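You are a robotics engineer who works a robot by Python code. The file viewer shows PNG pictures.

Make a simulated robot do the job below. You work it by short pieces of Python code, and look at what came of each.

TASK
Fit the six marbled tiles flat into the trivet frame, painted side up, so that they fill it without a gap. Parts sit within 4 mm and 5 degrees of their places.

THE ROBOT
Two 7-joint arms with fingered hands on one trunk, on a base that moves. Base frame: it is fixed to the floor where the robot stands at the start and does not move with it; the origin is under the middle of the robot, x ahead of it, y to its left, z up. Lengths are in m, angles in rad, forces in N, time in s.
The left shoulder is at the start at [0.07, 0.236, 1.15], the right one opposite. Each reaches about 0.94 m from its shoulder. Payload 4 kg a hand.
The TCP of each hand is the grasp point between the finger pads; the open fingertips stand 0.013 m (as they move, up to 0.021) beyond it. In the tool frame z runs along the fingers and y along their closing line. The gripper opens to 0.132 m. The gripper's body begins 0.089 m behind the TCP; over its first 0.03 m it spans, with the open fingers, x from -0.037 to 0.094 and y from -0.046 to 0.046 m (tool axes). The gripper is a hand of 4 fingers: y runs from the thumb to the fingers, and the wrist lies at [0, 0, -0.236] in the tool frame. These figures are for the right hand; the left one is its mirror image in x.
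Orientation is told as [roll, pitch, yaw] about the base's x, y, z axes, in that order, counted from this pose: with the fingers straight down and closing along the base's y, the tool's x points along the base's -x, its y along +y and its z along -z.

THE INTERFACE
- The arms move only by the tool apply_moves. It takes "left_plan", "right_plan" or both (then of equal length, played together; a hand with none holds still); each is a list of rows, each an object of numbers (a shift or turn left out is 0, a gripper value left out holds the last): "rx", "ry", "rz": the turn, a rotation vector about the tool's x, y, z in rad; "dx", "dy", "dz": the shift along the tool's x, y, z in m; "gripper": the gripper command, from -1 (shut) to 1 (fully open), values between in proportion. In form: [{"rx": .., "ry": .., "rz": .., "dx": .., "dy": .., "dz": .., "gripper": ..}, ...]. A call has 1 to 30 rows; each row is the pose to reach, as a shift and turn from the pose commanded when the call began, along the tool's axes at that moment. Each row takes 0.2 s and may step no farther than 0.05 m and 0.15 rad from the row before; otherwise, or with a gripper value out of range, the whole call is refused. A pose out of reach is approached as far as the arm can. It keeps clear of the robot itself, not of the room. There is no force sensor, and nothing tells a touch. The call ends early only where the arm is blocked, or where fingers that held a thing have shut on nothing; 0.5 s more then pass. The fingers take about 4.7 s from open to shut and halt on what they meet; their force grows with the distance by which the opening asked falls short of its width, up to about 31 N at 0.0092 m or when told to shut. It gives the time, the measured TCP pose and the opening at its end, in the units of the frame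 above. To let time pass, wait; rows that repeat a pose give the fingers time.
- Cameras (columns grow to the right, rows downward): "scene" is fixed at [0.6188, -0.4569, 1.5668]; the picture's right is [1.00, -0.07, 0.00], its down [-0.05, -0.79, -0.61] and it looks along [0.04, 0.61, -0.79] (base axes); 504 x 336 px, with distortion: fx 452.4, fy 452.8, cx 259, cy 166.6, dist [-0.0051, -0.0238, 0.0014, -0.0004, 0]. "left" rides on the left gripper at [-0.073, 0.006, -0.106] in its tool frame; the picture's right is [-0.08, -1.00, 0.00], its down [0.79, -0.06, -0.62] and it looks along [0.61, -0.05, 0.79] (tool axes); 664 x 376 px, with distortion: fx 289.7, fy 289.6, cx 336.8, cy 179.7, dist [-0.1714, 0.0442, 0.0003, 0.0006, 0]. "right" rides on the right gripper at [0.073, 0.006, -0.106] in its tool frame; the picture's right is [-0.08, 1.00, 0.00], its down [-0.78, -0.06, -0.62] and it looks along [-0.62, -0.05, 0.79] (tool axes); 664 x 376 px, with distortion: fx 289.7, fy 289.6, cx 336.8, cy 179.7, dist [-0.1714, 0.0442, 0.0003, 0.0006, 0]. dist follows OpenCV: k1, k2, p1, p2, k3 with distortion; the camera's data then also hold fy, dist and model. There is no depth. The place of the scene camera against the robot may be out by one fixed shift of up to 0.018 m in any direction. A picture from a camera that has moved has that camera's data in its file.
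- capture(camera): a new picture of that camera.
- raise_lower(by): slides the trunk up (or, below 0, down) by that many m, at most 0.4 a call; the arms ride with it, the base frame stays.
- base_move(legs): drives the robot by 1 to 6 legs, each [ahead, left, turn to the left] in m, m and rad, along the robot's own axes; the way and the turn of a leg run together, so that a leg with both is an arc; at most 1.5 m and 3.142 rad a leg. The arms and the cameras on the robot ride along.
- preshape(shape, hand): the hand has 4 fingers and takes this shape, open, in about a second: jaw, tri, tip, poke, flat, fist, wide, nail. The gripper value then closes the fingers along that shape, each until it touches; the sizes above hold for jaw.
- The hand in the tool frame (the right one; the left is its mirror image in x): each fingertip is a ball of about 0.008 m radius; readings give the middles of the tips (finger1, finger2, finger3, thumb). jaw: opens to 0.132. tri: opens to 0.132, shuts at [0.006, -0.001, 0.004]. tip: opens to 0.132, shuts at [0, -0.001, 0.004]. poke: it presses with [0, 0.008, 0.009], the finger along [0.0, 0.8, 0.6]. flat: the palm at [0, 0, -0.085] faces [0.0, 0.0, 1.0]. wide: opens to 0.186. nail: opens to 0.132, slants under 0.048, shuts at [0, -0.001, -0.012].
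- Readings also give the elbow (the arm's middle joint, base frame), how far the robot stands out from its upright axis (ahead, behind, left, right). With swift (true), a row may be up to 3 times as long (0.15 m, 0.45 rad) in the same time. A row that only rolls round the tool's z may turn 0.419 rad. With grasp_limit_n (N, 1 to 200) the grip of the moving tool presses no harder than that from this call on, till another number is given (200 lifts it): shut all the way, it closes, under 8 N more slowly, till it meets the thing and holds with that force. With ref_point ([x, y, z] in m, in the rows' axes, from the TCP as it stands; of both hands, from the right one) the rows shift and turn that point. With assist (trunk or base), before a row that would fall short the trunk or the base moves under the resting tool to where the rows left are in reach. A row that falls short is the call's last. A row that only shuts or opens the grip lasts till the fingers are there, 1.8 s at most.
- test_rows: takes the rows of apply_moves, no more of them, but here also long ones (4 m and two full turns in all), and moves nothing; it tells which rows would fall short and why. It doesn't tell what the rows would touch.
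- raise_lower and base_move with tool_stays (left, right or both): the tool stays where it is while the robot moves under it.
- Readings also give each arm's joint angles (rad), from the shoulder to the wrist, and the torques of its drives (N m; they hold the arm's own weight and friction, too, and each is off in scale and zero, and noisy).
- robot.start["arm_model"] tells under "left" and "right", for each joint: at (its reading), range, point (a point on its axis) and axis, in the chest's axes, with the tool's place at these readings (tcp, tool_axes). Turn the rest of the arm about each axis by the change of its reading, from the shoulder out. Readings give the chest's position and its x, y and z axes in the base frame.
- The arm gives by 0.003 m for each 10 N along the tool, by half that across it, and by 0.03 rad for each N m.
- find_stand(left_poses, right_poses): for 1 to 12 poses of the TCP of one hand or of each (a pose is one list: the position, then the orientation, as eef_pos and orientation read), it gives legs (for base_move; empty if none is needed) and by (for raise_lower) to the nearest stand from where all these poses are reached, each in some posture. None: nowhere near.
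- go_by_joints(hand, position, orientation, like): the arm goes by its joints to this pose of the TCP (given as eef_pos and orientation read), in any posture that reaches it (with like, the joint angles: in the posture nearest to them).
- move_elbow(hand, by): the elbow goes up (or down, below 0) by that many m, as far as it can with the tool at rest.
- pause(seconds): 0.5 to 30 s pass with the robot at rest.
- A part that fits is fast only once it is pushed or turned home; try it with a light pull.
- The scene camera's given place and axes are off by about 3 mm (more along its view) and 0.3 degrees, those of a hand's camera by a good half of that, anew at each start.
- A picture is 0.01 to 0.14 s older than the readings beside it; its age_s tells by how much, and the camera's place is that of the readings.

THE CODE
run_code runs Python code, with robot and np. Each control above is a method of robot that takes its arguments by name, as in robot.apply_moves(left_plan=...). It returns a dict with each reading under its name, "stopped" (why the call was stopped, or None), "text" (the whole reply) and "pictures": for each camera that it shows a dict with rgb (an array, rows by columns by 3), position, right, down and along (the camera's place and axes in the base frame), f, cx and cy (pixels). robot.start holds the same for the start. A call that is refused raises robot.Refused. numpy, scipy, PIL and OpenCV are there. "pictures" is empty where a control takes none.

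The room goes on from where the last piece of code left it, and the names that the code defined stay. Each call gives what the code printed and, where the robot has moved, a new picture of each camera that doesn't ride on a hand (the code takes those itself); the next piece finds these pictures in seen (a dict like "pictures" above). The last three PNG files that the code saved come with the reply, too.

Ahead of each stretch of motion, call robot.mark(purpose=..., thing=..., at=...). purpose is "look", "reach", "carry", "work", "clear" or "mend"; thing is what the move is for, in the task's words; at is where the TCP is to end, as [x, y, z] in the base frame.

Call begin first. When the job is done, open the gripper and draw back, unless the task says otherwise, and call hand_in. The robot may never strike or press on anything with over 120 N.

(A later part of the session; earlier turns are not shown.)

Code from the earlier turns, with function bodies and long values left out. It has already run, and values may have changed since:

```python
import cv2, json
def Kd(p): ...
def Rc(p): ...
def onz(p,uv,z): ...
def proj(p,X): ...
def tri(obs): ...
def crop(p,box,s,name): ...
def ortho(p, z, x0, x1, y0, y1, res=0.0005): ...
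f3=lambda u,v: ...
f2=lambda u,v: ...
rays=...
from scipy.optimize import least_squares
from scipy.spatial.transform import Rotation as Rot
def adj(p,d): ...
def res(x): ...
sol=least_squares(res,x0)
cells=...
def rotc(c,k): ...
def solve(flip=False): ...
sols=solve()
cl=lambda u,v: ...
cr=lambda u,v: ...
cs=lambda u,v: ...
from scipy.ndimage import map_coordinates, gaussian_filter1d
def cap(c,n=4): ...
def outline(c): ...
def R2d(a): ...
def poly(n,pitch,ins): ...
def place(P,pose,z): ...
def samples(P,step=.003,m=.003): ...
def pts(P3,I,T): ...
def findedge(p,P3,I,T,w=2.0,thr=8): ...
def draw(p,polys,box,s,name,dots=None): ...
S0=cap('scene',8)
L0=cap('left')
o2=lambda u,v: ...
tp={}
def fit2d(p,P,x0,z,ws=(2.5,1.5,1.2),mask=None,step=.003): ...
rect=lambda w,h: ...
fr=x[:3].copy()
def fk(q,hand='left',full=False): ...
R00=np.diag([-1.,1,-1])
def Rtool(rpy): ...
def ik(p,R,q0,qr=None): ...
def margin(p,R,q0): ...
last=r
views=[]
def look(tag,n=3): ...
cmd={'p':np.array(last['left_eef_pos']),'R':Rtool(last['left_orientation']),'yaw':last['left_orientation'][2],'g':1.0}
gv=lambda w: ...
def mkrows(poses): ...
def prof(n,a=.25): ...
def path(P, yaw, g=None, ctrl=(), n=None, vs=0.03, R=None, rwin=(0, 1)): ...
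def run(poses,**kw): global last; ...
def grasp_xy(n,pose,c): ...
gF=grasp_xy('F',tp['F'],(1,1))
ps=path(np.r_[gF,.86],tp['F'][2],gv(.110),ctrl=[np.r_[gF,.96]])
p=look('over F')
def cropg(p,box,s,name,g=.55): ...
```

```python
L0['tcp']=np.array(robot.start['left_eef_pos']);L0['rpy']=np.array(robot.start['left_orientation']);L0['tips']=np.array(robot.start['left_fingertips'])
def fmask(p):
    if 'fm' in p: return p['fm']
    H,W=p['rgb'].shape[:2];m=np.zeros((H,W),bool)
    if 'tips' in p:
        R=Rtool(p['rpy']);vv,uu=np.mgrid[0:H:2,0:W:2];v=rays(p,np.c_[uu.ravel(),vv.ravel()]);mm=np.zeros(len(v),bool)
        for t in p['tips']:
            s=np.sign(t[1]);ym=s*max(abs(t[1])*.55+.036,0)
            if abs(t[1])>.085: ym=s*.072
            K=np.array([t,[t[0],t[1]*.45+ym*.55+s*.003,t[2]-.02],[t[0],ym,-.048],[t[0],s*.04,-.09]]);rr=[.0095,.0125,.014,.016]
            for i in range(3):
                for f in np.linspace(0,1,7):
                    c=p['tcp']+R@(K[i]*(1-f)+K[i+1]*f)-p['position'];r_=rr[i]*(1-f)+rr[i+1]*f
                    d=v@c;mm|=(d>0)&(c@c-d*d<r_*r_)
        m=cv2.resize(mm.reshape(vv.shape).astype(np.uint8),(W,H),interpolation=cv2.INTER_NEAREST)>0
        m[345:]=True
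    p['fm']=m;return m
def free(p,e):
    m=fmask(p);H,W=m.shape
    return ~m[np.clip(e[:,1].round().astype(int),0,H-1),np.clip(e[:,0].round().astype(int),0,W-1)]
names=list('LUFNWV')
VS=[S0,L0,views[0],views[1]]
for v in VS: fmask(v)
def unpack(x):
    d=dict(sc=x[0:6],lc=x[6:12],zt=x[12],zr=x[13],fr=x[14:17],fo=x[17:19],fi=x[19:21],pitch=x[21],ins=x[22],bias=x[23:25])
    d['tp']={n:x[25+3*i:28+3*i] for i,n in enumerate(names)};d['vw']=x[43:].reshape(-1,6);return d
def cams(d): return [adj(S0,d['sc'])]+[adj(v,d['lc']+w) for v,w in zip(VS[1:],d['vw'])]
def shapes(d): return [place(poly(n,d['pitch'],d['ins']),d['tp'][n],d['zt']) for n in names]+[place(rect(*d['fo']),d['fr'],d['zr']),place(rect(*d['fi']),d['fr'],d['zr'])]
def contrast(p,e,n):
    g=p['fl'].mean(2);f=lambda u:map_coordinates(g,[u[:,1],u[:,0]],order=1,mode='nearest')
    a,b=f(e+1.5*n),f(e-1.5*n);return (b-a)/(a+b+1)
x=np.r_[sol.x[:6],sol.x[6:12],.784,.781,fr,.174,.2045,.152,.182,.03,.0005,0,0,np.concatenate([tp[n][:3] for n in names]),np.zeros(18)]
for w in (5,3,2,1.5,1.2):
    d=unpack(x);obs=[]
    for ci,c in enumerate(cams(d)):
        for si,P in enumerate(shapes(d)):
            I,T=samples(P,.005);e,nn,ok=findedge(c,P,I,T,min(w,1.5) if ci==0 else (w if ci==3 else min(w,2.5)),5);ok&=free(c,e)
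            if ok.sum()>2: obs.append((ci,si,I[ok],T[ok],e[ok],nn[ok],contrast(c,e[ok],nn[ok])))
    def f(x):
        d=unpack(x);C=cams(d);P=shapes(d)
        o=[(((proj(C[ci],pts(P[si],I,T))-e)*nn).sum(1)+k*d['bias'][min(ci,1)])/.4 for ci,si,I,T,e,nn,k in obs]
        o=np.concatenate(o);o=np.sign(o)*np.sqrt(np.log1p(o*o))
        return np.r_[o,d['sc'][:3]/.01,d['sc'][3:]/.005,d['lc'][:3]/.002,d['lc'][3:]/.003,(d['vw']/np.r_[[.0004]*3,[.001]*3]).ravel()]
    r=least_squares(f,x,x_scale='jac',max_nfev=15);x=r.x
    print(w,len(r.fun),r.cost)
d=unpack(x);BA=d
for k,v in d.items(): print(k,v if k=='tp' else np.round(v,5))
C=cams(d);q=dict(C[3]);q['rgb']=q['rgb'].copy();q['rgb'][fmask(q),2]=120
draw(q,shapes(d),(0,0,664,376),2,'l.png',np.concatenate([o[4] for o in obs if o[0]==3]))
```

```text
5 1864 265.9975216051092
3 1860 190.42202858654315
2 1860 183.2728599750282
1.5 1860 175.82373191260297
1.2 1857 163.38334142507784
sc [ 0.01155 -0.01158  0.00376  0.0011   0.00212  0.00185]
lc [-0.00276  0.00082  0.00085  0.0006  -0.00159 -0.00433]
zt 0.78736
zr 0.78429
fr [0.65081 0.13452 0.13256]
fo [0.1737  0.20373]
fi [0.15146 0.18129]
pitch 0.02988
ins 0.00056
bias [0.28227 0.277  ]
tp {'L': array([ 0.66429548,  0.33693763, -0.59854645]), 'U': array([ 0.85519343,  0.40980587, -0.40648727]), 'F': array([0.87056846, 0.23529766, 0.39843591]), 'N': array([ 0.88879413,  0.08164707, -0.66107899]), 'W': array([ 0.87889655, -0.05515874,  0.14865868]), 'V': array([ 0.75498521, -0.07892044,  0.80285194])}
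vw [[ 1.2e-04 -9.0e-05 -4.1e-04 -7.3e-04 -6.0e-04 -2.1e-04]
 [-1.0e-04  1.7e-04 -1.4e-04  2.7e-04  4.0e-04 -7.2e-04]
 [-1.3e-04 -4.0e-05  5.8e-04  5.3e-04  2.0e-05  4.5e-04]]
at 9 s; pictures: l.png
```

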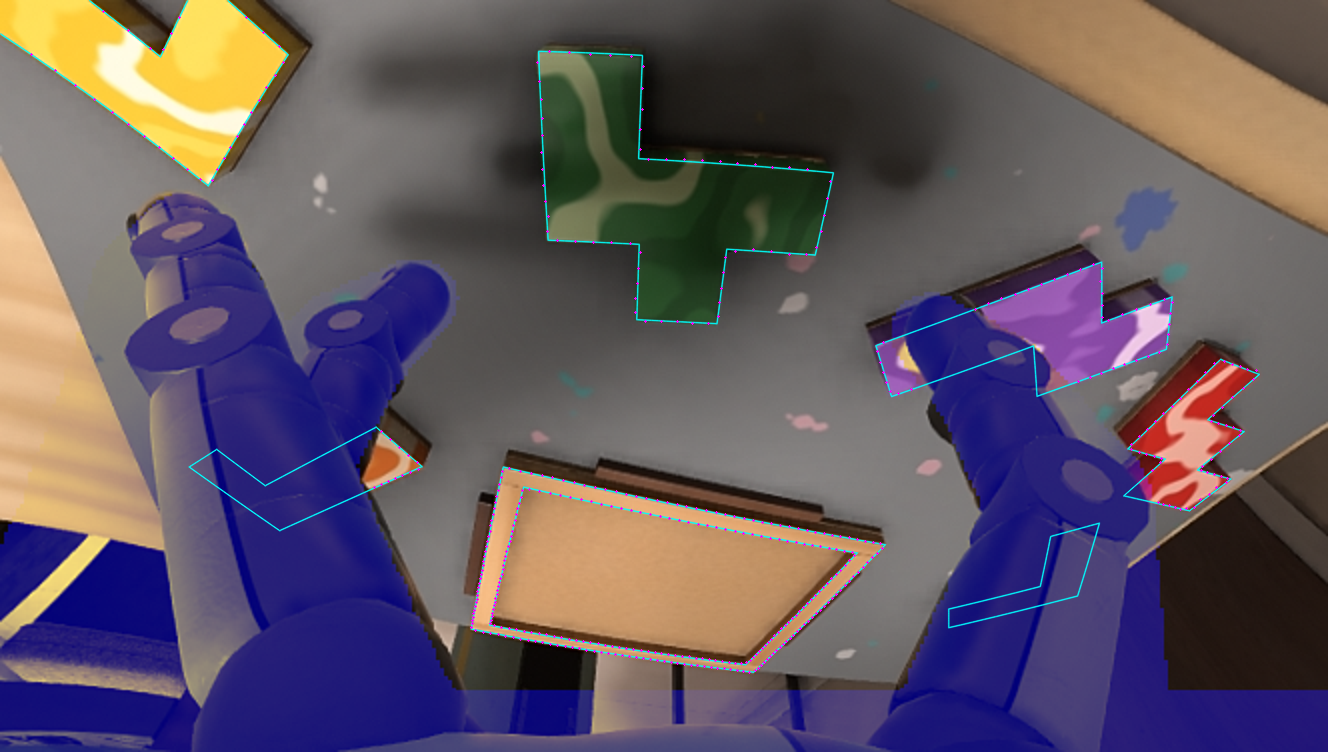

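```python
def tipfit(p,i,a0,a1):
    R=Rtool(p['rpy']);c=p['tcp']+R@p['tips'][i]-p['position'];D=np.linalg.norm(c);ax=c/D;al=.008/D
    for w in (5,3,2):
        e1=np.array(p['right'])-ax*(ax@p['right']);e1/=np.linalg.norm(e1);e2=np.cross(ax,e1)
        an=np.radians(np.linspace(a0,a1,40))
        P=p['position']+D*(ax*np.cos(al)+np.sin(al)*(np.outer(np.cos(an),e1)-np.outer(np.sin(an),e2)))
        e,nn,ok=findedge(p,P,np.arange(39),np.full(39,.5),w,5);v=rays(p,e[ok])
        g=lambda x:(ax+x[0]*e1+x[1]*e2)/np.linalg.norm(ax+x[0]*e1+x[1]*e2)
        r=least_squares(lambda x:(np.arccos(v@g(x))-x[2])*300,[0,0,al],loss='cauchy',f_scale=.4);ax=g(r.x);al=r.x[2]
    return R.T@ax,al*D,r.fun.std(),e[ok],R.T@(p['position']-p['tcp'])
dots=[]
for c in C[2:]:
    A=[];
    for i,a0,a1 in [(1,-25,125),(3,45,195)]:
        ax,rad,sd,e,o=tipfit(c,i,a0,a1);t=c['tips'][i];print(i,'r',round(rad,4),round(sd,2),'miss',((o+ax*((t-o)@ax)-t)*1000).round(2),'cam',o.round(4));A.append((ax,t))
        if c is C[3]: dots+=list(e)
    M=sum(np.eye(3)-np.outer(a,a) for a,t in A);b=sum((np.eye(3)-np.outer(a,a))@t for a,t in A);print('cam from tips',np.linalg.solve(M,b).round(4))
draw(C[3],[],(140,110,540,220),4,'c.png',dots)
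c=C[3]
def depth(top,bot,z):
    X=onz(c,top,z)[0];r=least_squares(lambda h:proj(c,X-[0,0,h[0]])[0]-bot,[.01]);return r.x[0].round(4),r.fun.round(1)
k1=lambda u,v:np.array([420+(u+.5)/7-.5,110+(v+.5)/7-.5]);k2=lambda u,v:np.array([(u+.5)/8-.5,(v+.5)/8-.5]);k3=lambda u,v:np.array([225+(u+.5)/7-.5,215+(v+.5)/7-.5])
print('tile',depth(k1(916,150),k1(843,82),d['zt']),depth(k1(127,440),k1(88,362),d['zt']),depth(k2(1155,213),k2(1250,180),d['zt']),depth(k1(1012,800),k1(957,725),d['zt']))
print('rim out',depth(k3(188,130),k3(206,68),d['zr']),depth(k3(1521,400),k3(1508,345),d['zr']),'in',depth(k3(143,682),k3(150,652),d['zr']),depth(k3(1038,818),k3(1035,792),d['zr']))
```

```text
1 r 0.0104 0.78 miss [ 2.89  3.6  -4.23] cam [-0.0717  0.0098 -0.1067]
3 r 0.0099 0.17 miss [ 1.26  0.53 -0.43] cam [-0.0717  0.0098 -0.1067]
cam from tips [-0.0724  0.0069 -0.1023]
1 r 0.008 0.38 miss [ 0.52  1.92 -1.29] cam [-0.0715  0.0089 -0.106 ]
3 r 0.0097 0.56 miss [ 1.1  -1.28 -1.57] cam [-0.0715  0.0089 -0.106 ]
cam from tips [-0.0705  0.0083 -0.1018]
tile (np.float64(0.0146), array([-0.3,  0.4])) (np.float64(0.015), array([ 0.3, -0.2])) (np.float64(0.0137), array([-0., -0.])) (np.float64(0.0148), array([-0.2,  0.2]))
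rim out (np.float64(0.0111), array([-0.1, -0. ])) (np.float64(0.0102), array([-0.5,  0.2])) in (np.float64(0.0062), array([-0.1, -0. ])) (np.float64(0.0056), array([ 0.1, -0. ]))
at 9 s; pictures: c.png
```

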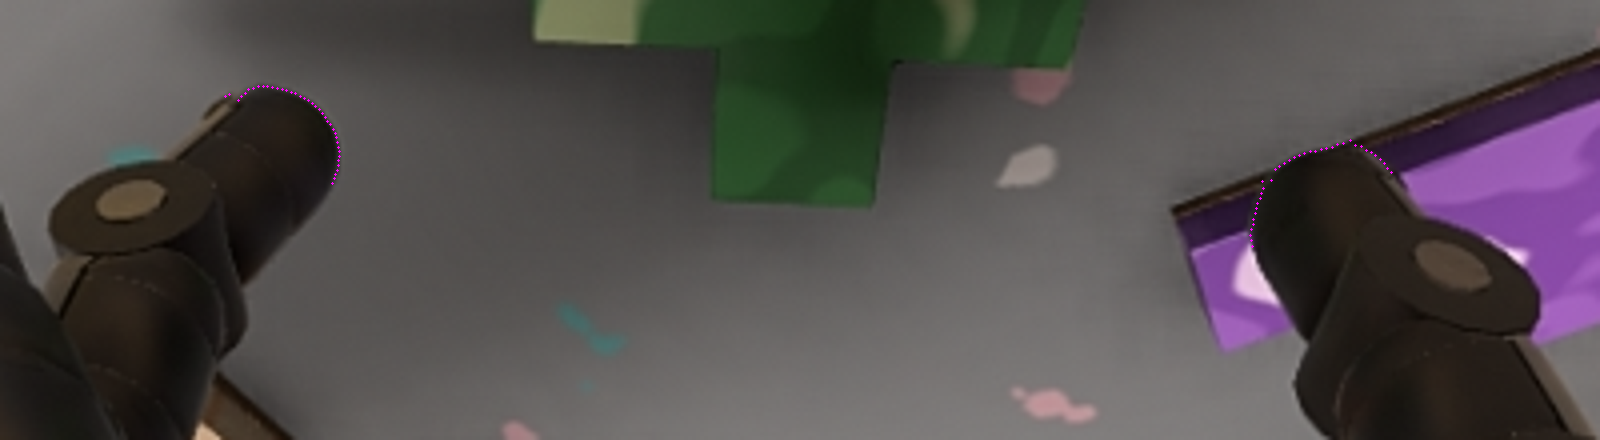

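```python
def camfromtips(p,arcs,rads=(.0075,.009),show=None):
    R=Rtool(p['rpy']);E=[]
    for (i,a0,a1) in arcs:
        ax,rad,sd,e,o=tipfit(p,i,a0,a1);E.append((i,rays(p,e)@R,e))
    def f(x):
        return np.concatenate([(np.linalg.norm(np.cross(p['tips'][i]-x,v),axis=1)-rads[i==3])*2200 for i,v,e in E])
    r=least_squares(f,o,loss='cauchy',f_scale=.4)
    if show: draw(p,[],(140,110,540,220),4,show,np.concatenate([e for i,v,e in E]))
    return r.x.round(4),r.fun.std().round(2)
print(camfromtips(C[3],[(1,-35,100),(3,75,200)],show='c.png'))
print(camfromtips(C[2],[(1,-20,100),(3,75,200)],show='c2.png'))
print(camfromtips(C[1],[(0,-20,100),(3,75,200)]))
Sx=adj(cap('scene',4),d['sc']);R=Rtool(views[1]['rpy'])
an=np.linspace(0,2*np.pi,24,endpoint=False)
circ=lambda c,r_,p:c+r_*(np.outer(np.cos(an),p['right'])+np.outer(np.sin(an),p['down']))
draw(Sx,[circ(views[1]['tcp']+R@t,.009 if i==3 else .0075,Sx) for i,t in enumerate(views[1]['tips'])],(300,70,400,160),10,'c3.png')
```

```text
(array([-0.0705,  0.0084, -0.1025]), np.float64(0.65))
(array([-0.0731,  0.0089, -0.1076]), np.float64(0.45))
(array([-0.0715,  0.0077, -0.1047]), np.float64(0.74))
at 9 s; pictures: c.png, c2.png, c3.png
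```

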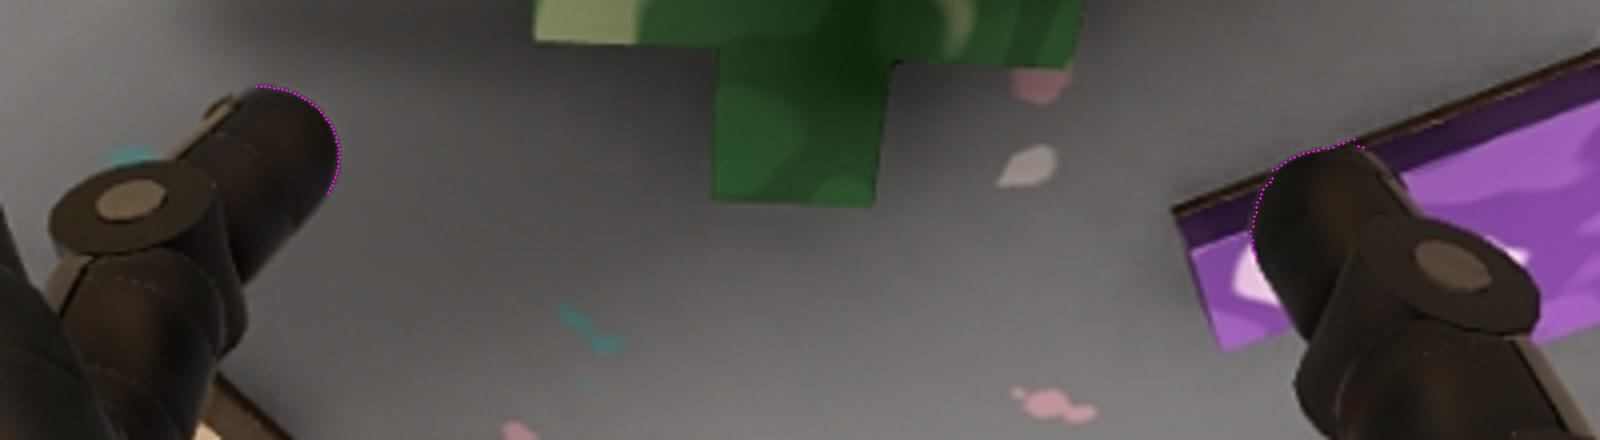

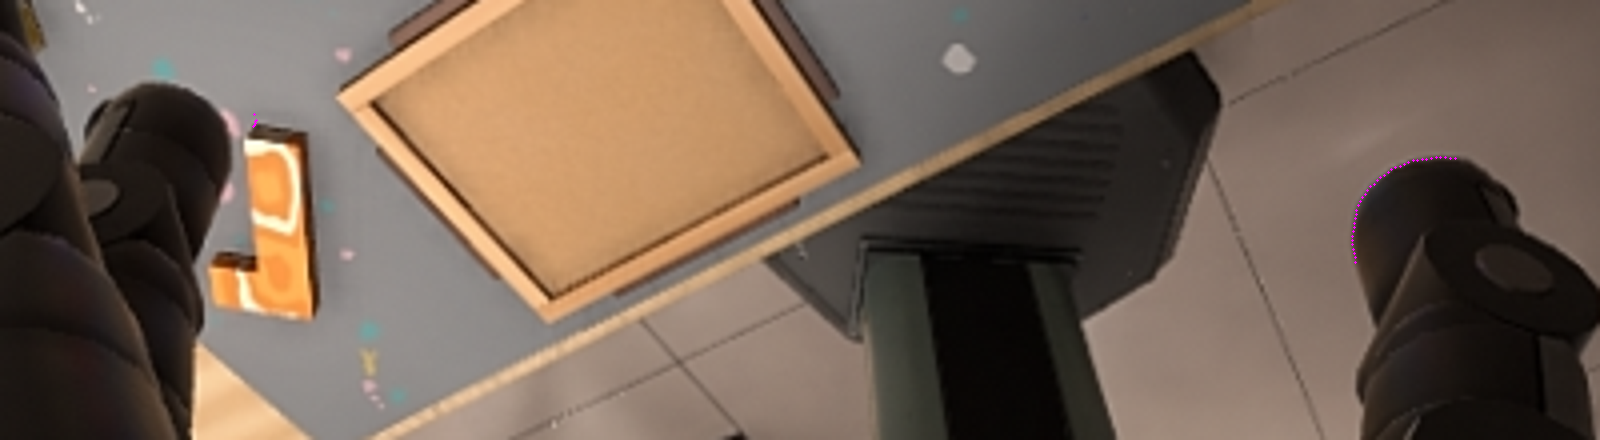

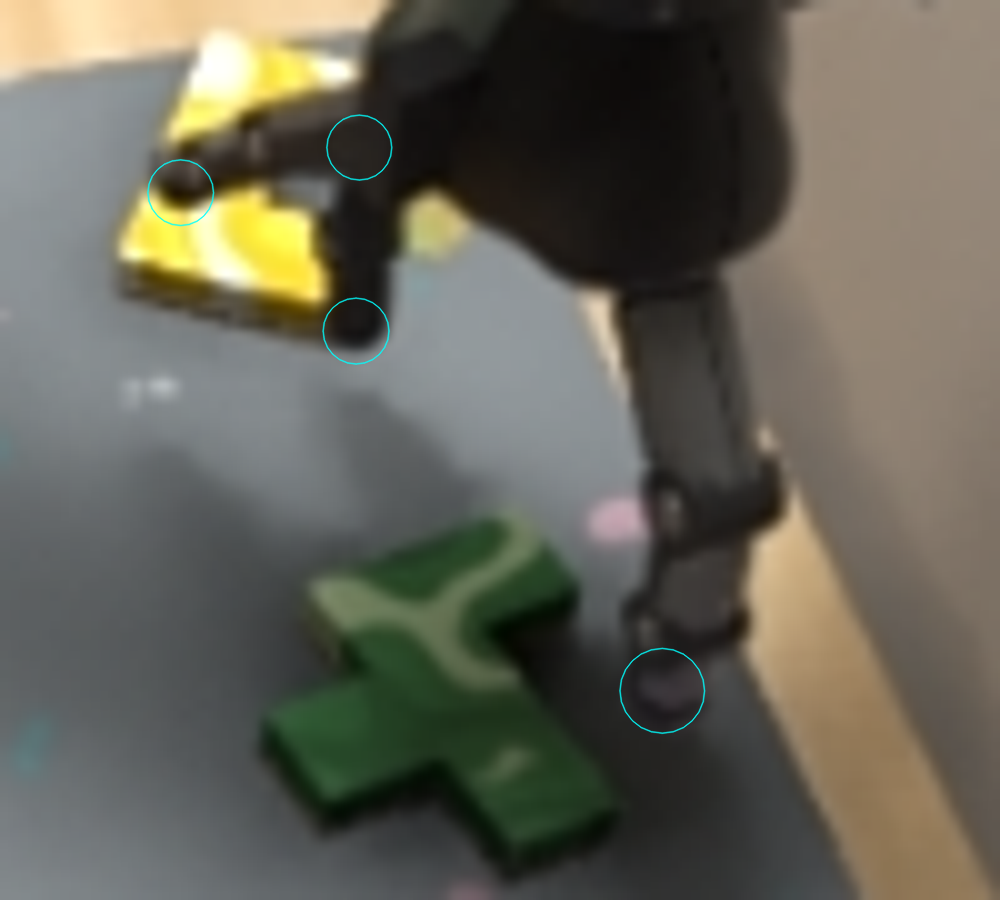

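```python
tp={n:np.array(v) for n,v in BA['tp'].items()};fr=np.array(BA['fr'])
def off():
    # what the arm reads minus what it was told
    return np.array(last['left_eef_pos'])-cmd['p'], Rtool(last['left_orientation'])@cmd['R'].T
def to(P,yaw,g=None,ctrl=(),**kw):
    e,Re=off();ey=Rot.from_matrix(Re).as_rotvec()[2]
    return path(np.array(P)-e,yaw-ey*.7,g,ctrl=[np.array(c)-e for c in ctrl],**kw)
gF=grasp_xy('F',tp['F'],(1,1))
r=run(to(np.r_[gF,.7855],tp['F'][2],None,n=6))
p=look('at F');c=adj(p,BA['lc'])
draw(c,[place(poly('F',.03,.0006),tp['F'],BA['zt'])],(140,40,540,270),4,'l.png')
```

```text
stopped None t 10.8 pos [0.8733, 0.2263, 0.7828] err mm [ 0.3 -2.1  0. ] rpy [-0.004, 0.008, 0.395] yaw cmd 0.401 w 0.1058
   q [1.607, 1.016, -2.126, 1.229, -1.075, 0.19, -2.002] tips [-0.0002, 0.0609, 0.005] [-0.0006, -0.0613, 0.0041] chest [0.1595, 0.0178, 1.2319] tq [17.2, 0.04, 7.34, -3.27, 0.01, -0.08, -0.01]
at 11 s; pictures: scene, l.png
```

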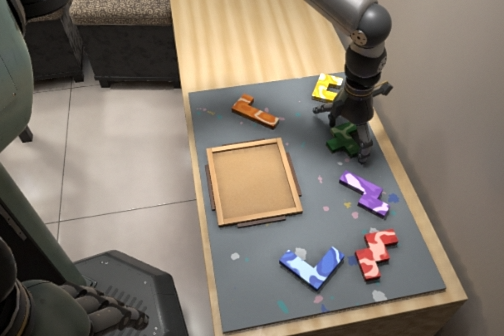

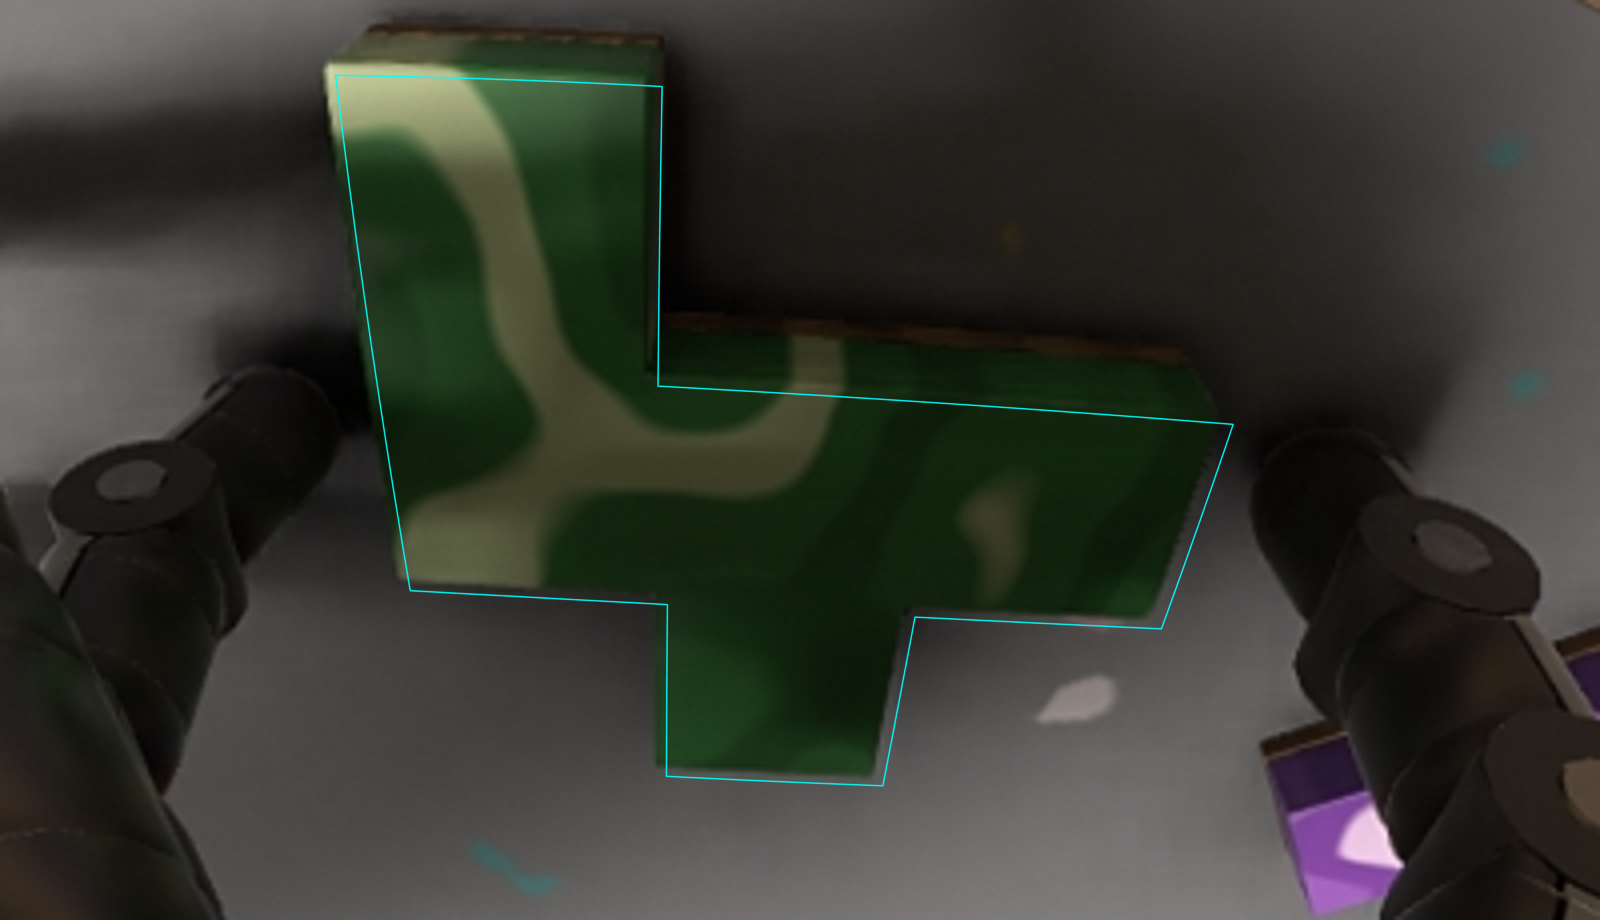

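```python
VS=[S0,L0]+views[:3]
for v in VS[1:]:
    R=Rtool(v['rpy']);print((R.T@(v['position']-v['tcp'])).round(4),(Rc(v)@R).round(4).ravel())
x=np.r_[x,np.zeros(6)]
def ba(x,ws,near):
  for w in ws:
    d=unpack(x);obs=[]
    for ci,c in enumerate(cams(d)):
        for si,P in enumerate(shapes(d)):
            if si<6 and names[si] in VS[ci].get('gone',''): continue
            I,T=samples(P,.005);e,nn,ok=findedge(c,P,I,T,w if ci in near else min(w,1.5),4);ok&=free(VS[ci],e)
            if ok.sum()>2: obs.append((ci,si,I[ok],T[ok],e[ok],nn[ok],contrast(c,e[ok],nn[ok])))
    def f(x):
        d=unpack(x);C=cams(d);P=shapes(d)
        o=[(((proj(C[ci],pts(P[si],I,T))-e)*nn).sum(1)+k*d['bias'][min(ci,1)])/.4 for ci,si,I,T,e,nn,k in obs]
        o=np.concatenate(o);o=np.sign(o)*np.sqrt(np.log1p(o*o))
        return np.r_[o,d['sc'][:3]/.01,d['sc'][3:]/.005,d['lc'][:3]/.002,d['lc'][3:]/.003,(d['vw']/np.r_[[.001]*3,[.002]*3]).ravel(),(d['pitch']-.03)/.0001]
    r=least_squares(f,x,x_scale='jac',max_nfev=15);x=r.x
  return x,obs
x,obs=ba(x,(5,3,2,1.5,1.2),[4])
d=unpack(x);BA=d;C=cams(d)
for k,v in d.items(): print(k,v if k=='tp' else np.round(v,5))
for c in C[3:]:
    c['tips']=c['tips'].copy();c['tips'][1]=[0,.0529+.0075,.005];c['tips'][3]=[0,-.0529-.009,.004]
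print(camfromtips(C[4],[(1,-60,0),(3,150,215)],show='c.png'))
c=C[4];R=Rtool(c['rpy']);print('cam',c['position'],'height over tile',c['position'][2]-d['zt'])
print('grip point from cam, tool axes',R.T@(np.r_[grasp_xy('F',d['tp']['F'],(1,1)),d['zt']]-c['position']))
cropg(c,(140,100,540,220),4,'l.png',.45)
Sx=adj(cap('scene',4),d['sc']);cropg(Sx,(310,100,390,175),12,'c3.png')
```

```text
[-0.0728  0.006  -0.1064] [-0.0767 -0.9971  0.0011  0.7841 -0.061  -0.6176  0.6159 -0.0465  0.7865]
[-0.0732  0.007  -0.1066] [-7.730e-02 -9.970e-01 -9.000e-04  7.855e-01 -6.040e-02 -6.160e-01
  6.141e-01 -4.830e-02  7.878e-01]
[-0.0732  0.0061 -0.1066] [-0.0773 -0.997  -0.0011  0.7859 -0.0602 -0.6154  0.6135 -0.0484  0.7882]
[-0.0746  0.0079 -0.1068] [-7.830e-02 -9.969e-01  9.000e-04  7.866e-01 -6.230e-02 -6.143e-01
  6.125e-01 -4.740e-02  7.890e-01]
sc [ 0.01149 -0.01099  0.00193  0.00137  0.00229  0.00171]
lc [-0.00189  0.00068  0.00079  0.00073 -0.00103 -0.00367]
zt 0.78625
zr 0.78329
fr [0.65053 0.13412 0.13267]
fo [0.17431 0.20429]
fi [0.15175 0.18173]
pitch 0.02995
ins 0.0005
bias [0.22453 0.22443]
tp {'L': array([ 0.66401689,  0.33712916, -0.59954584]), 'U': array([ 0.85543546,  0.4100067 , -0.40640567]), 'F': array([0.87073955, 0.23523326, 0.39751261]), 'N': array([ 0.88910941,  0.0810915 , -0.6614752 ]), 'W': array([ 0.87917263, -0.05590011,  0.14840363]), 'V': array([ 0.75493836, -0.07981768,  0.8025484 ])}
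vw [[-1.5e-04  1.5e-04 -7.8e-04 -1.9e-04 -3.0e-05 -2.2e-04]
 [-2.5e-04  9.0e-05 -6.3e-04 -8.0e-05 -1.4e-04 -1.4e-03]
 [-7.6e-04 -6.9e-04  1.0e-03  9.7e-04 -5.5e-04 -1.0e-04]
 [ 6.8e-04  6.2e-04  6.0e-04 -3.8e-04  2.7e-04  1.0e-04]]
(array([-0.0774,  0.0126, -0.1127]), np.float64(0.86))
cam [0.93758068 0.26321893 0.88871602] height over tile 0.10246456461413922
grip point from cam, tool axes [ 0.07162615 -0.00569744  0.10306448]
at 11 s; pictures: c.png, l.png, c3.png
```

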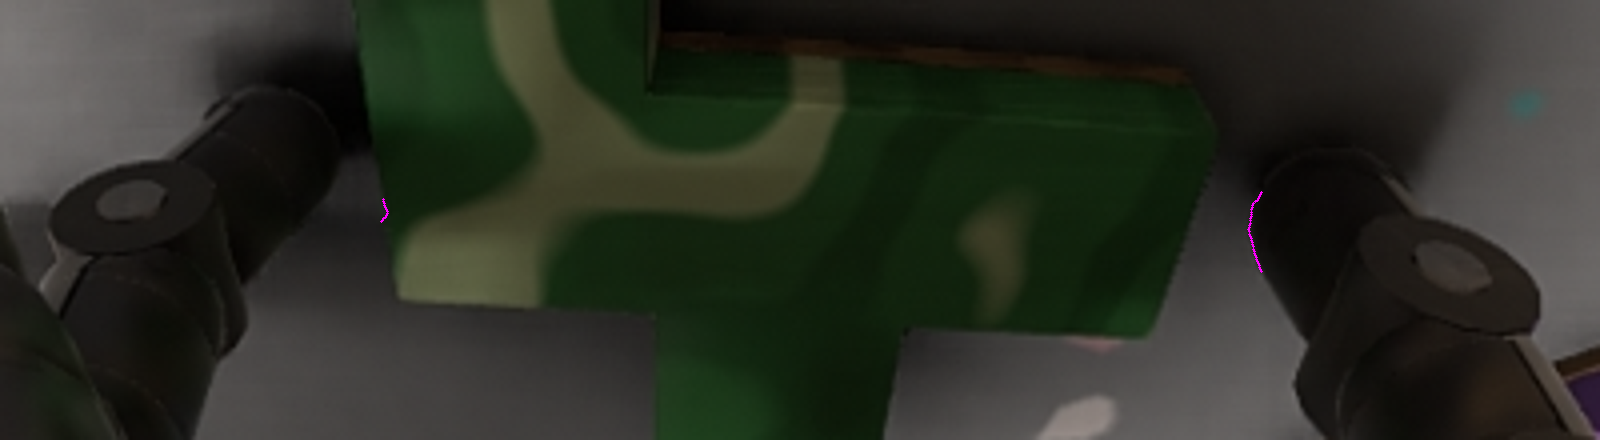

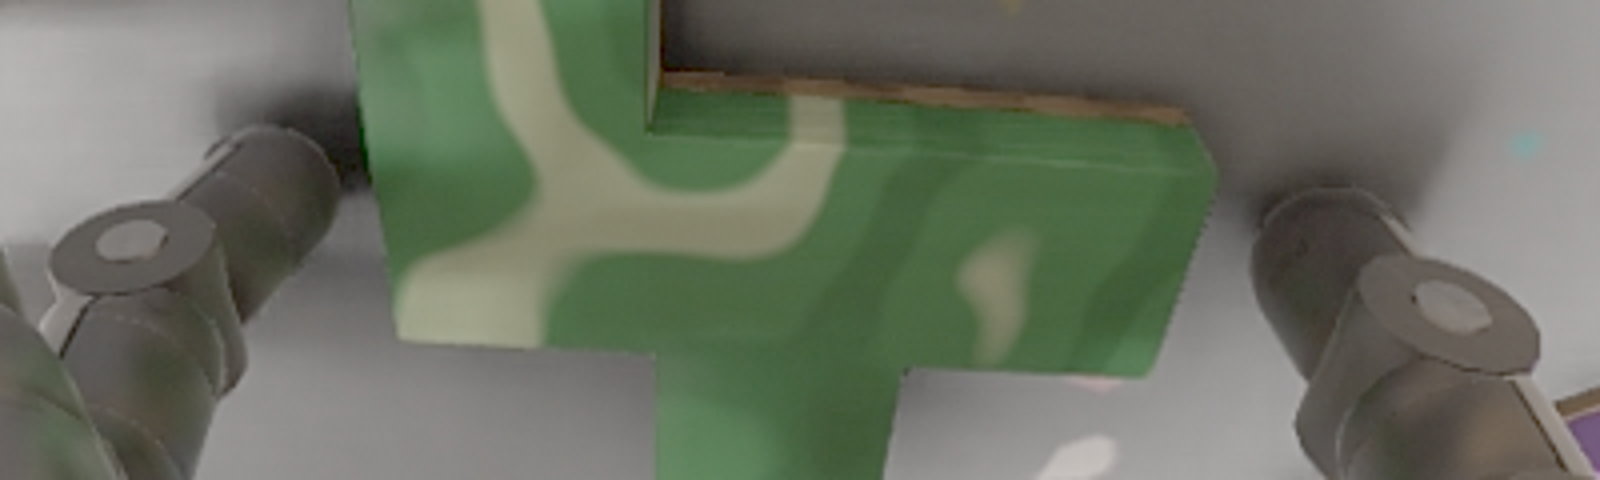

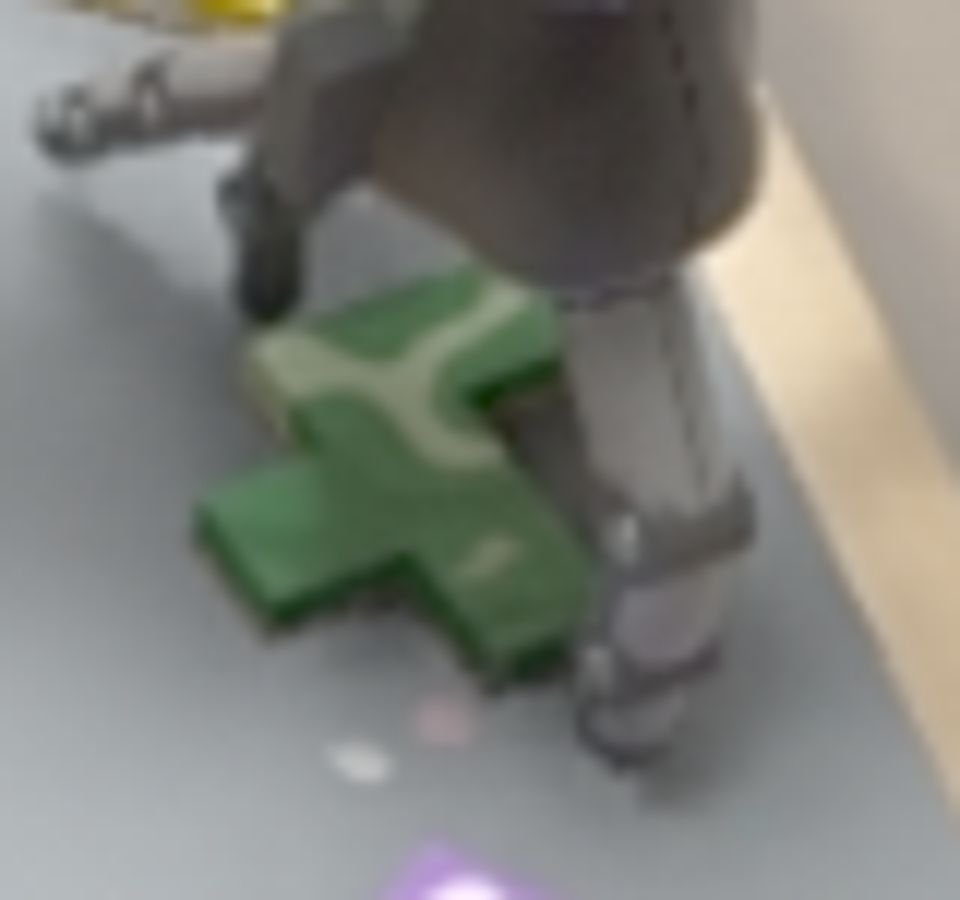

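```python
P=cmd['p']+[0,0,.0015]+cmd['R']@[0,.002,0]
r=run([(P,cmd['R'],gv(.098)),(P,cmd['R'],-1)],grasp_limit_n=10)
p=look('F gripped');cropg(p,(140,40,540,270),4,'l.png')
```

```text
stopped None t 12.9 pos [0.8724, 0.228, 0.7831] err mm [ 0.2 -2.2 -1.2] rpy [-0.004, 0.008, 0.395] yaw cmd 0.401 w 0.0819
   q [1.609, 1.019, -2.126, 1.234, -1.077, 0.188, -2.0] tips [0.0003, 0.0478, 0.0048] [-0.0002, -0.0537, 0.0039] chest [0.1595, 0.0178, 1.2319] tq [17.2, -0.65, 7.56, -2.66, -0.2, -0.06, -0.02]
at 13 s; pictures: scene, l.png
```

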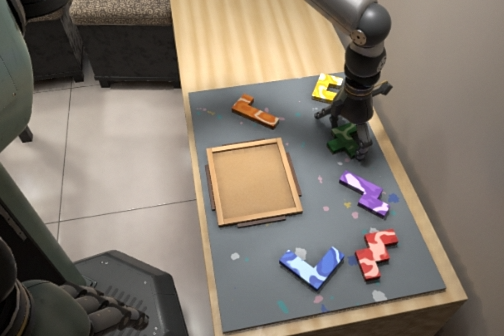

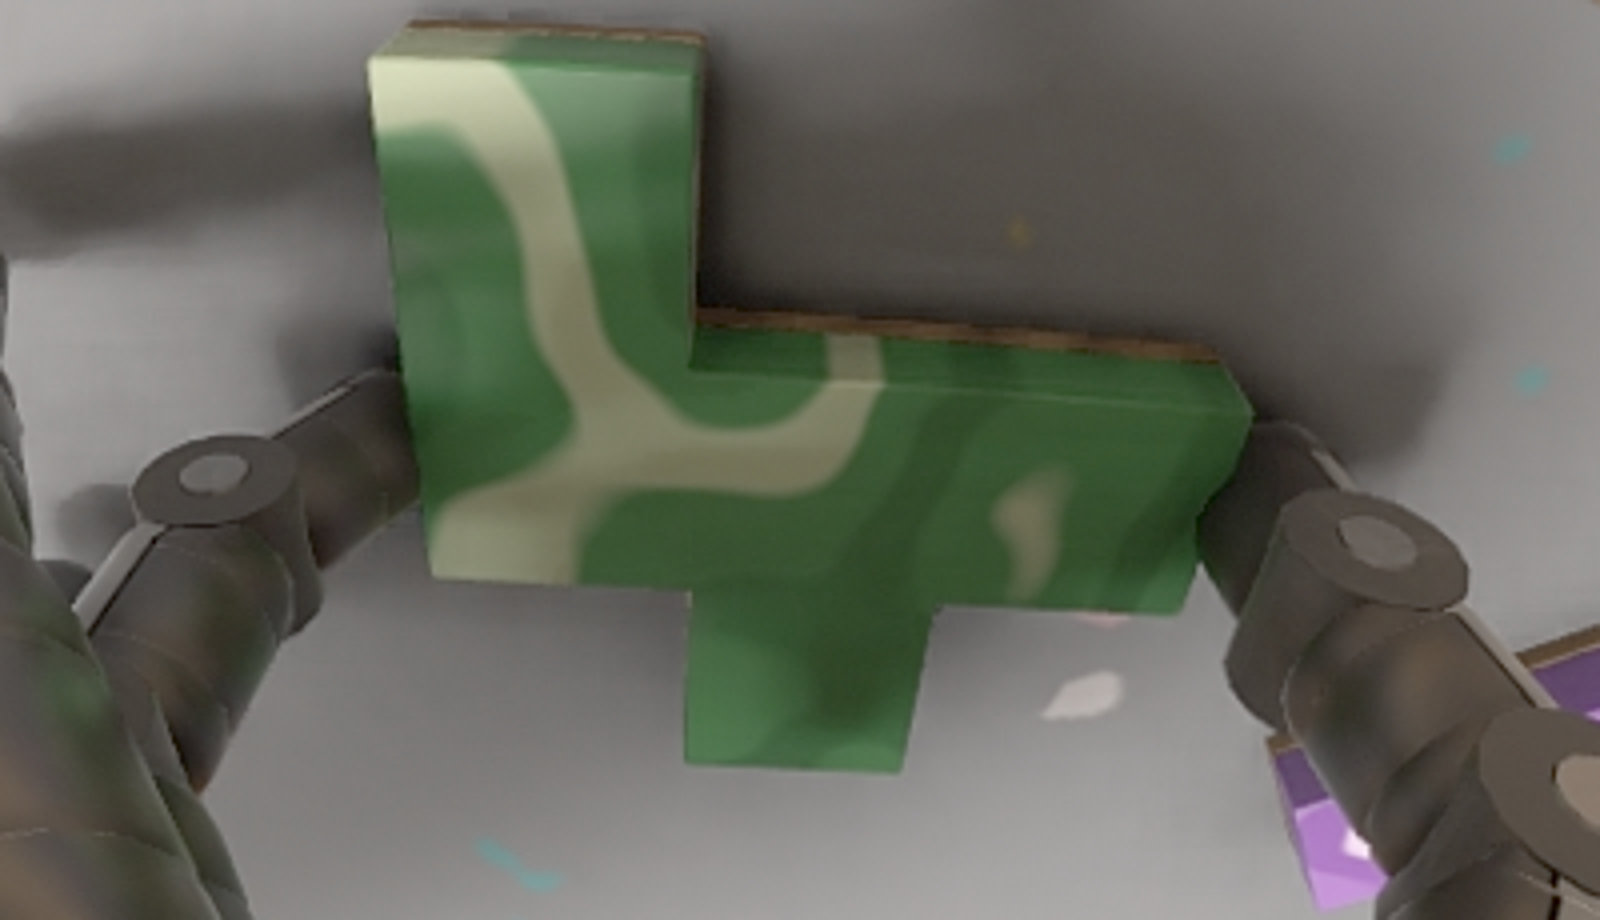

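```python
tp={n:np.array(v) for n,v in BA['tp'].items()};fr=np.array(BA['fr']);ZT=BA['zt'];ZR=BA['zr'];TH=.0145;ZF=ZR-.006
SB=sols[1]
def target(n,sh=(0,0)):
    q,k,dx,dy,_=SB[n];c=(np.mean(list(q),0)-[2,2.5])*.03+np.array(sh)
    return np.r_[fr[:2]+R2d(fr[2])@c,fr[2]+k*np.pi/2]
# camera on the hand (fixed model)
Cs=[adj(v,BA['lc']) for v in VS[1:]]
RCT=Rot.from_matrix([Rc(c)@Rtool(c['rpy']) for c in Cs]).mean().as_matrix()
PCT=np.mean([Rtool(c['rpy']).T@(c['position']-c['tcp']) for c in Cs],0);print(PCT,RCT)
def camat(p,P,R):
    q=dict(p);q['position']=P+R@PCT;q['right'],q['down'],q['along']=RCT@R.T;return q
PL={n:poly(n,.03,.0005) for n in cells}
def body(n,h,z=0): return np.c_[PL[n],np.full(len(PL[n]),z)]@Rot.from_euler('zyx',[h[3],h[4],h[5]]).as_matrix().T+h[:3]
def gam(p):
    if 'g_' not in p: p['g_']=255*(p['fl']/255)**.6
    q=dict(p);q['fl']=p['g_'];q['rgb']=q['fl'].astype(np.uint8);return q
def inhand(p,n,h0,ws=(8,5,3,2,1.5,1.2)):
    # tile pose in the upright hand frame (x toward the camera, y toward the fingers, z up)
    fmask(p);c=camat(gam(p),np.zeros(3),R00);h=np.array(h0,float);I,T=samples(PL[n],.002,.002)
    for w in ws:
        e,nn,ok=findedge(c,body(n,h),I,T,w,3.5);ok&=free(p,e);k=contrast(p,e,nn)*.22
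        r=least_squares(lambda h:np.r_[(((proj(c,pts(body(n,h),I,T))-e)*nn).sum(1)+k)[ok]],h,loss='cauchy',f_scale=max(.4,w/5),x_scale=[1,1,1,20,20,20]);h=r.x
    print('in hand',n,(h[:3]*1000).round(2),np.degrees(h[3:]).round(2),'ok',ok.mean().round(2),'med',np.median(abs(r.fun)).round(2))
    return h,c,e[ok]
g0=(np.mean(cells['F'],0)-[1,1])*.03
h,c,e=inhand(p,'F',[g0[0],g0[1]-.002,.003,0,0,0])
tF=target('F')
robot.mark(purpose='carry',thing='green marbled tile',at=[*map(float,grasp_xy('F',tF,(1,1))),0.793])
r=run(path(cmd['p']+[0,0,.035],cmd['yaw'],n=5))
p=look('F lifted');h,c,e=inhand(p,'F',h)
draw(c,[body('F',h),(body('F',h,-TH),(255,255,0))],(140,40,540,270),4,'l.png',e)
```

```text
[-0.0723046   0.00854788 -0.1064169 ] [[-0.07514593 -0.99716781 -0.00307413]
 [ 0.78534873 -0.05728311 -0.61639761]
 [ 0.61447576 -0.04873403  0.78742907]]
in hand F [1.16 4.61 3.64] [-0.63 -0.58  1.21] ok 0.87 med 0.22
stopped None t 14.2 pos [0.8712, 0.2281, 0.819] err mm [-1.  -2.1 -0.3] rpy [-0.004, 0.008, 0.395] yaw cmd 0.401 w 0.0896
   q [1.688, 1.058, -2.11, 1.29, -1.161, 0.176, -2.004] tips [0.0003, 0.0478, 0.0048] [-0.0002, -0.0537, 0.0039] chest [0.1594, 0.0179, 1.2319] tq [17.09, -2.34, 7.99, -3.07, -0.22, 0.06, 0.07]
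in hand F [0.82 4.85 4.14] [-0.81 -1.25  1.04] ok 0.88 med 0.25
at 14 s; pictures: scene, l.png
```

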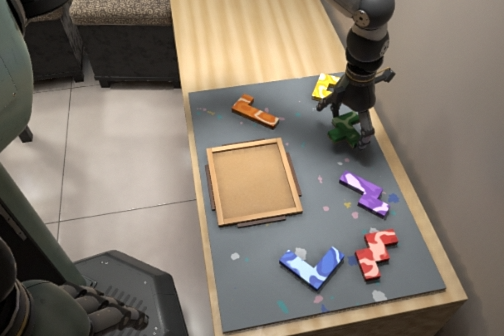

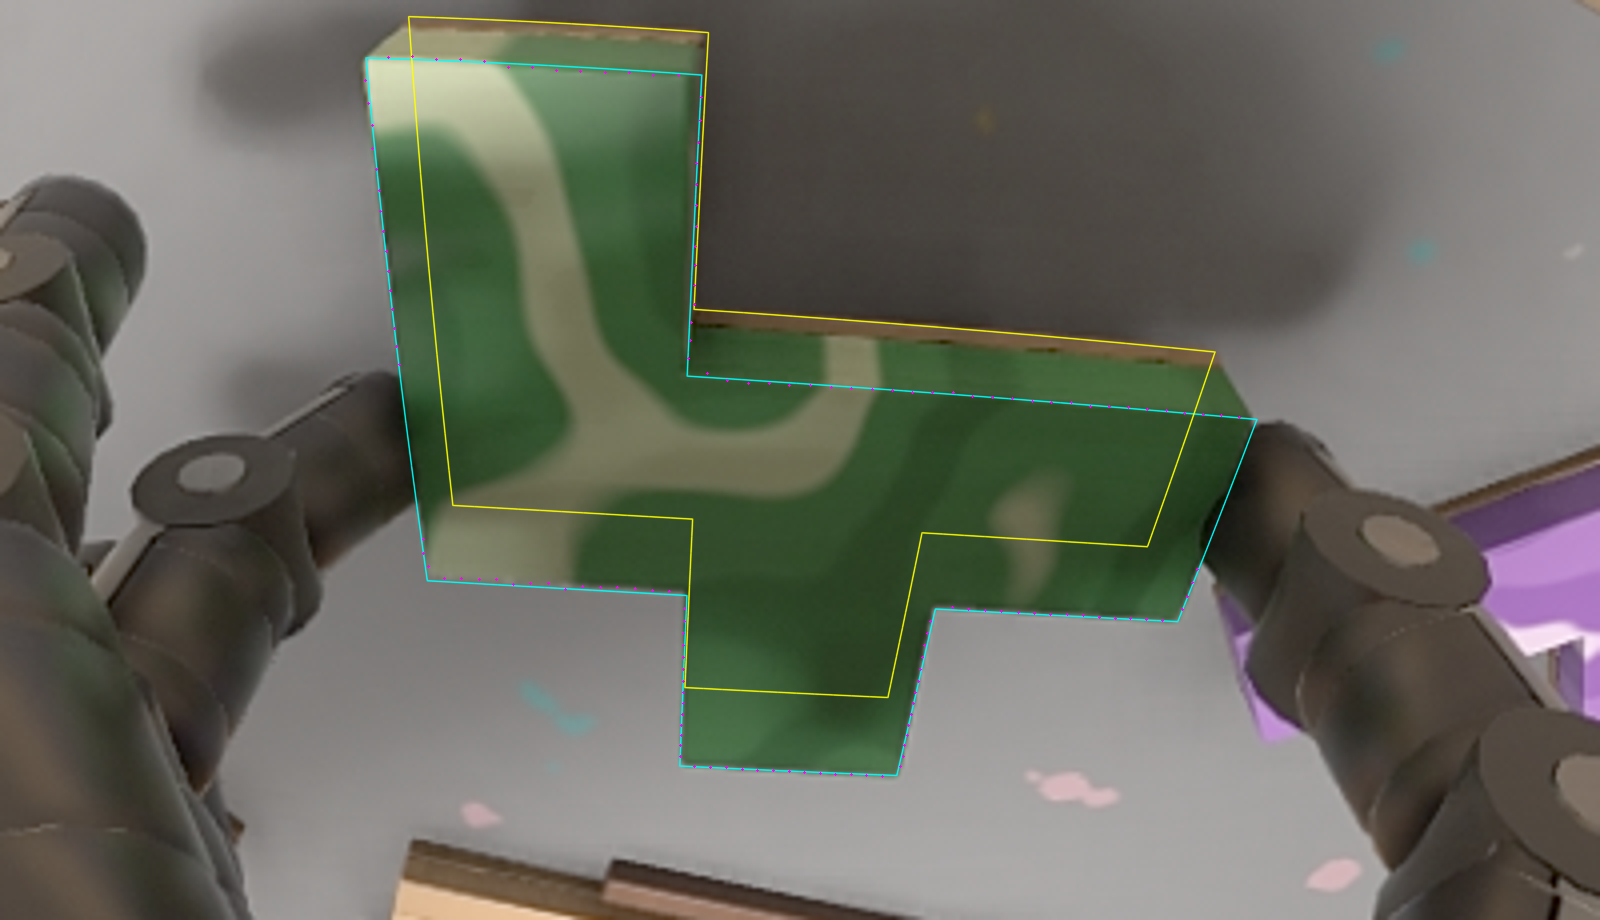

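```python
def handfor(t,h):
    yaw=t[2]-h[3];return t[:2]-R2d(yaw)@h[:2],yaw
xy,yaw=handfor(tF,h);print(xy,yaw)
ps=path(np.r_[xy,.803],yaw,ctrl=[cmd['p']+[-.03,-.01,.03],np.r_[xy,.86]],rwin=(0,.95))
t=robot.test_rows(left_plan=mkrows(ps));print(len(ps),t['text'])
if t['text'].startswith('every'):
    r=run(ps)
    p=look('F hover');p['gone']='F';h,c,e=inhand(p,'F',h)
    cw=adj(gam(p),BA['lc'])
    draw(cw,[place(rect(*BA['fi']),fr,ZR),place(rect(*BA['fo']),fr,ZR)],(0,0,664,376),2,'l.png',e)
```

```text
[0.62763795 0.08451921] 3.288320062463206
30 every row is in reach
left fingertips at the last pose, as now bent (base frame): [[0.615, 0.004, 0.801], [0.634, 0.037, 0.799], [0.662, 0.004, 0.803], [0.619, 0.137, 0.799]]
stopped stopped in row 17 (left hand): the held thing left the tool; the commanded pose is now the measured one t 17.9 pos [0.7217, 0.1449, 0.8443] err mm [94.1 60.4 41.3] rpy [-0.002, 0.003, 2.164] yaw cmd 3.288 w 0.0683
   q [1.607, 1.196, -1.855, 1.958, -1.33, -0.086, 0.26] tips [-0.0001, 0.0331, 0.005] [-0.0002, -0.0469, 0.0038] chest [0.1594, 0.0183, 1.2327] tq [13.24, -0.82, 8.64, -1.53, -0.18, 0.06, 0.02]
in hand F [3.95 1.28 8.05] [ 0.72 -7.6   4.36] ok 0.21 med 0.26
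at 19 s; pictures: scene, l.png
```

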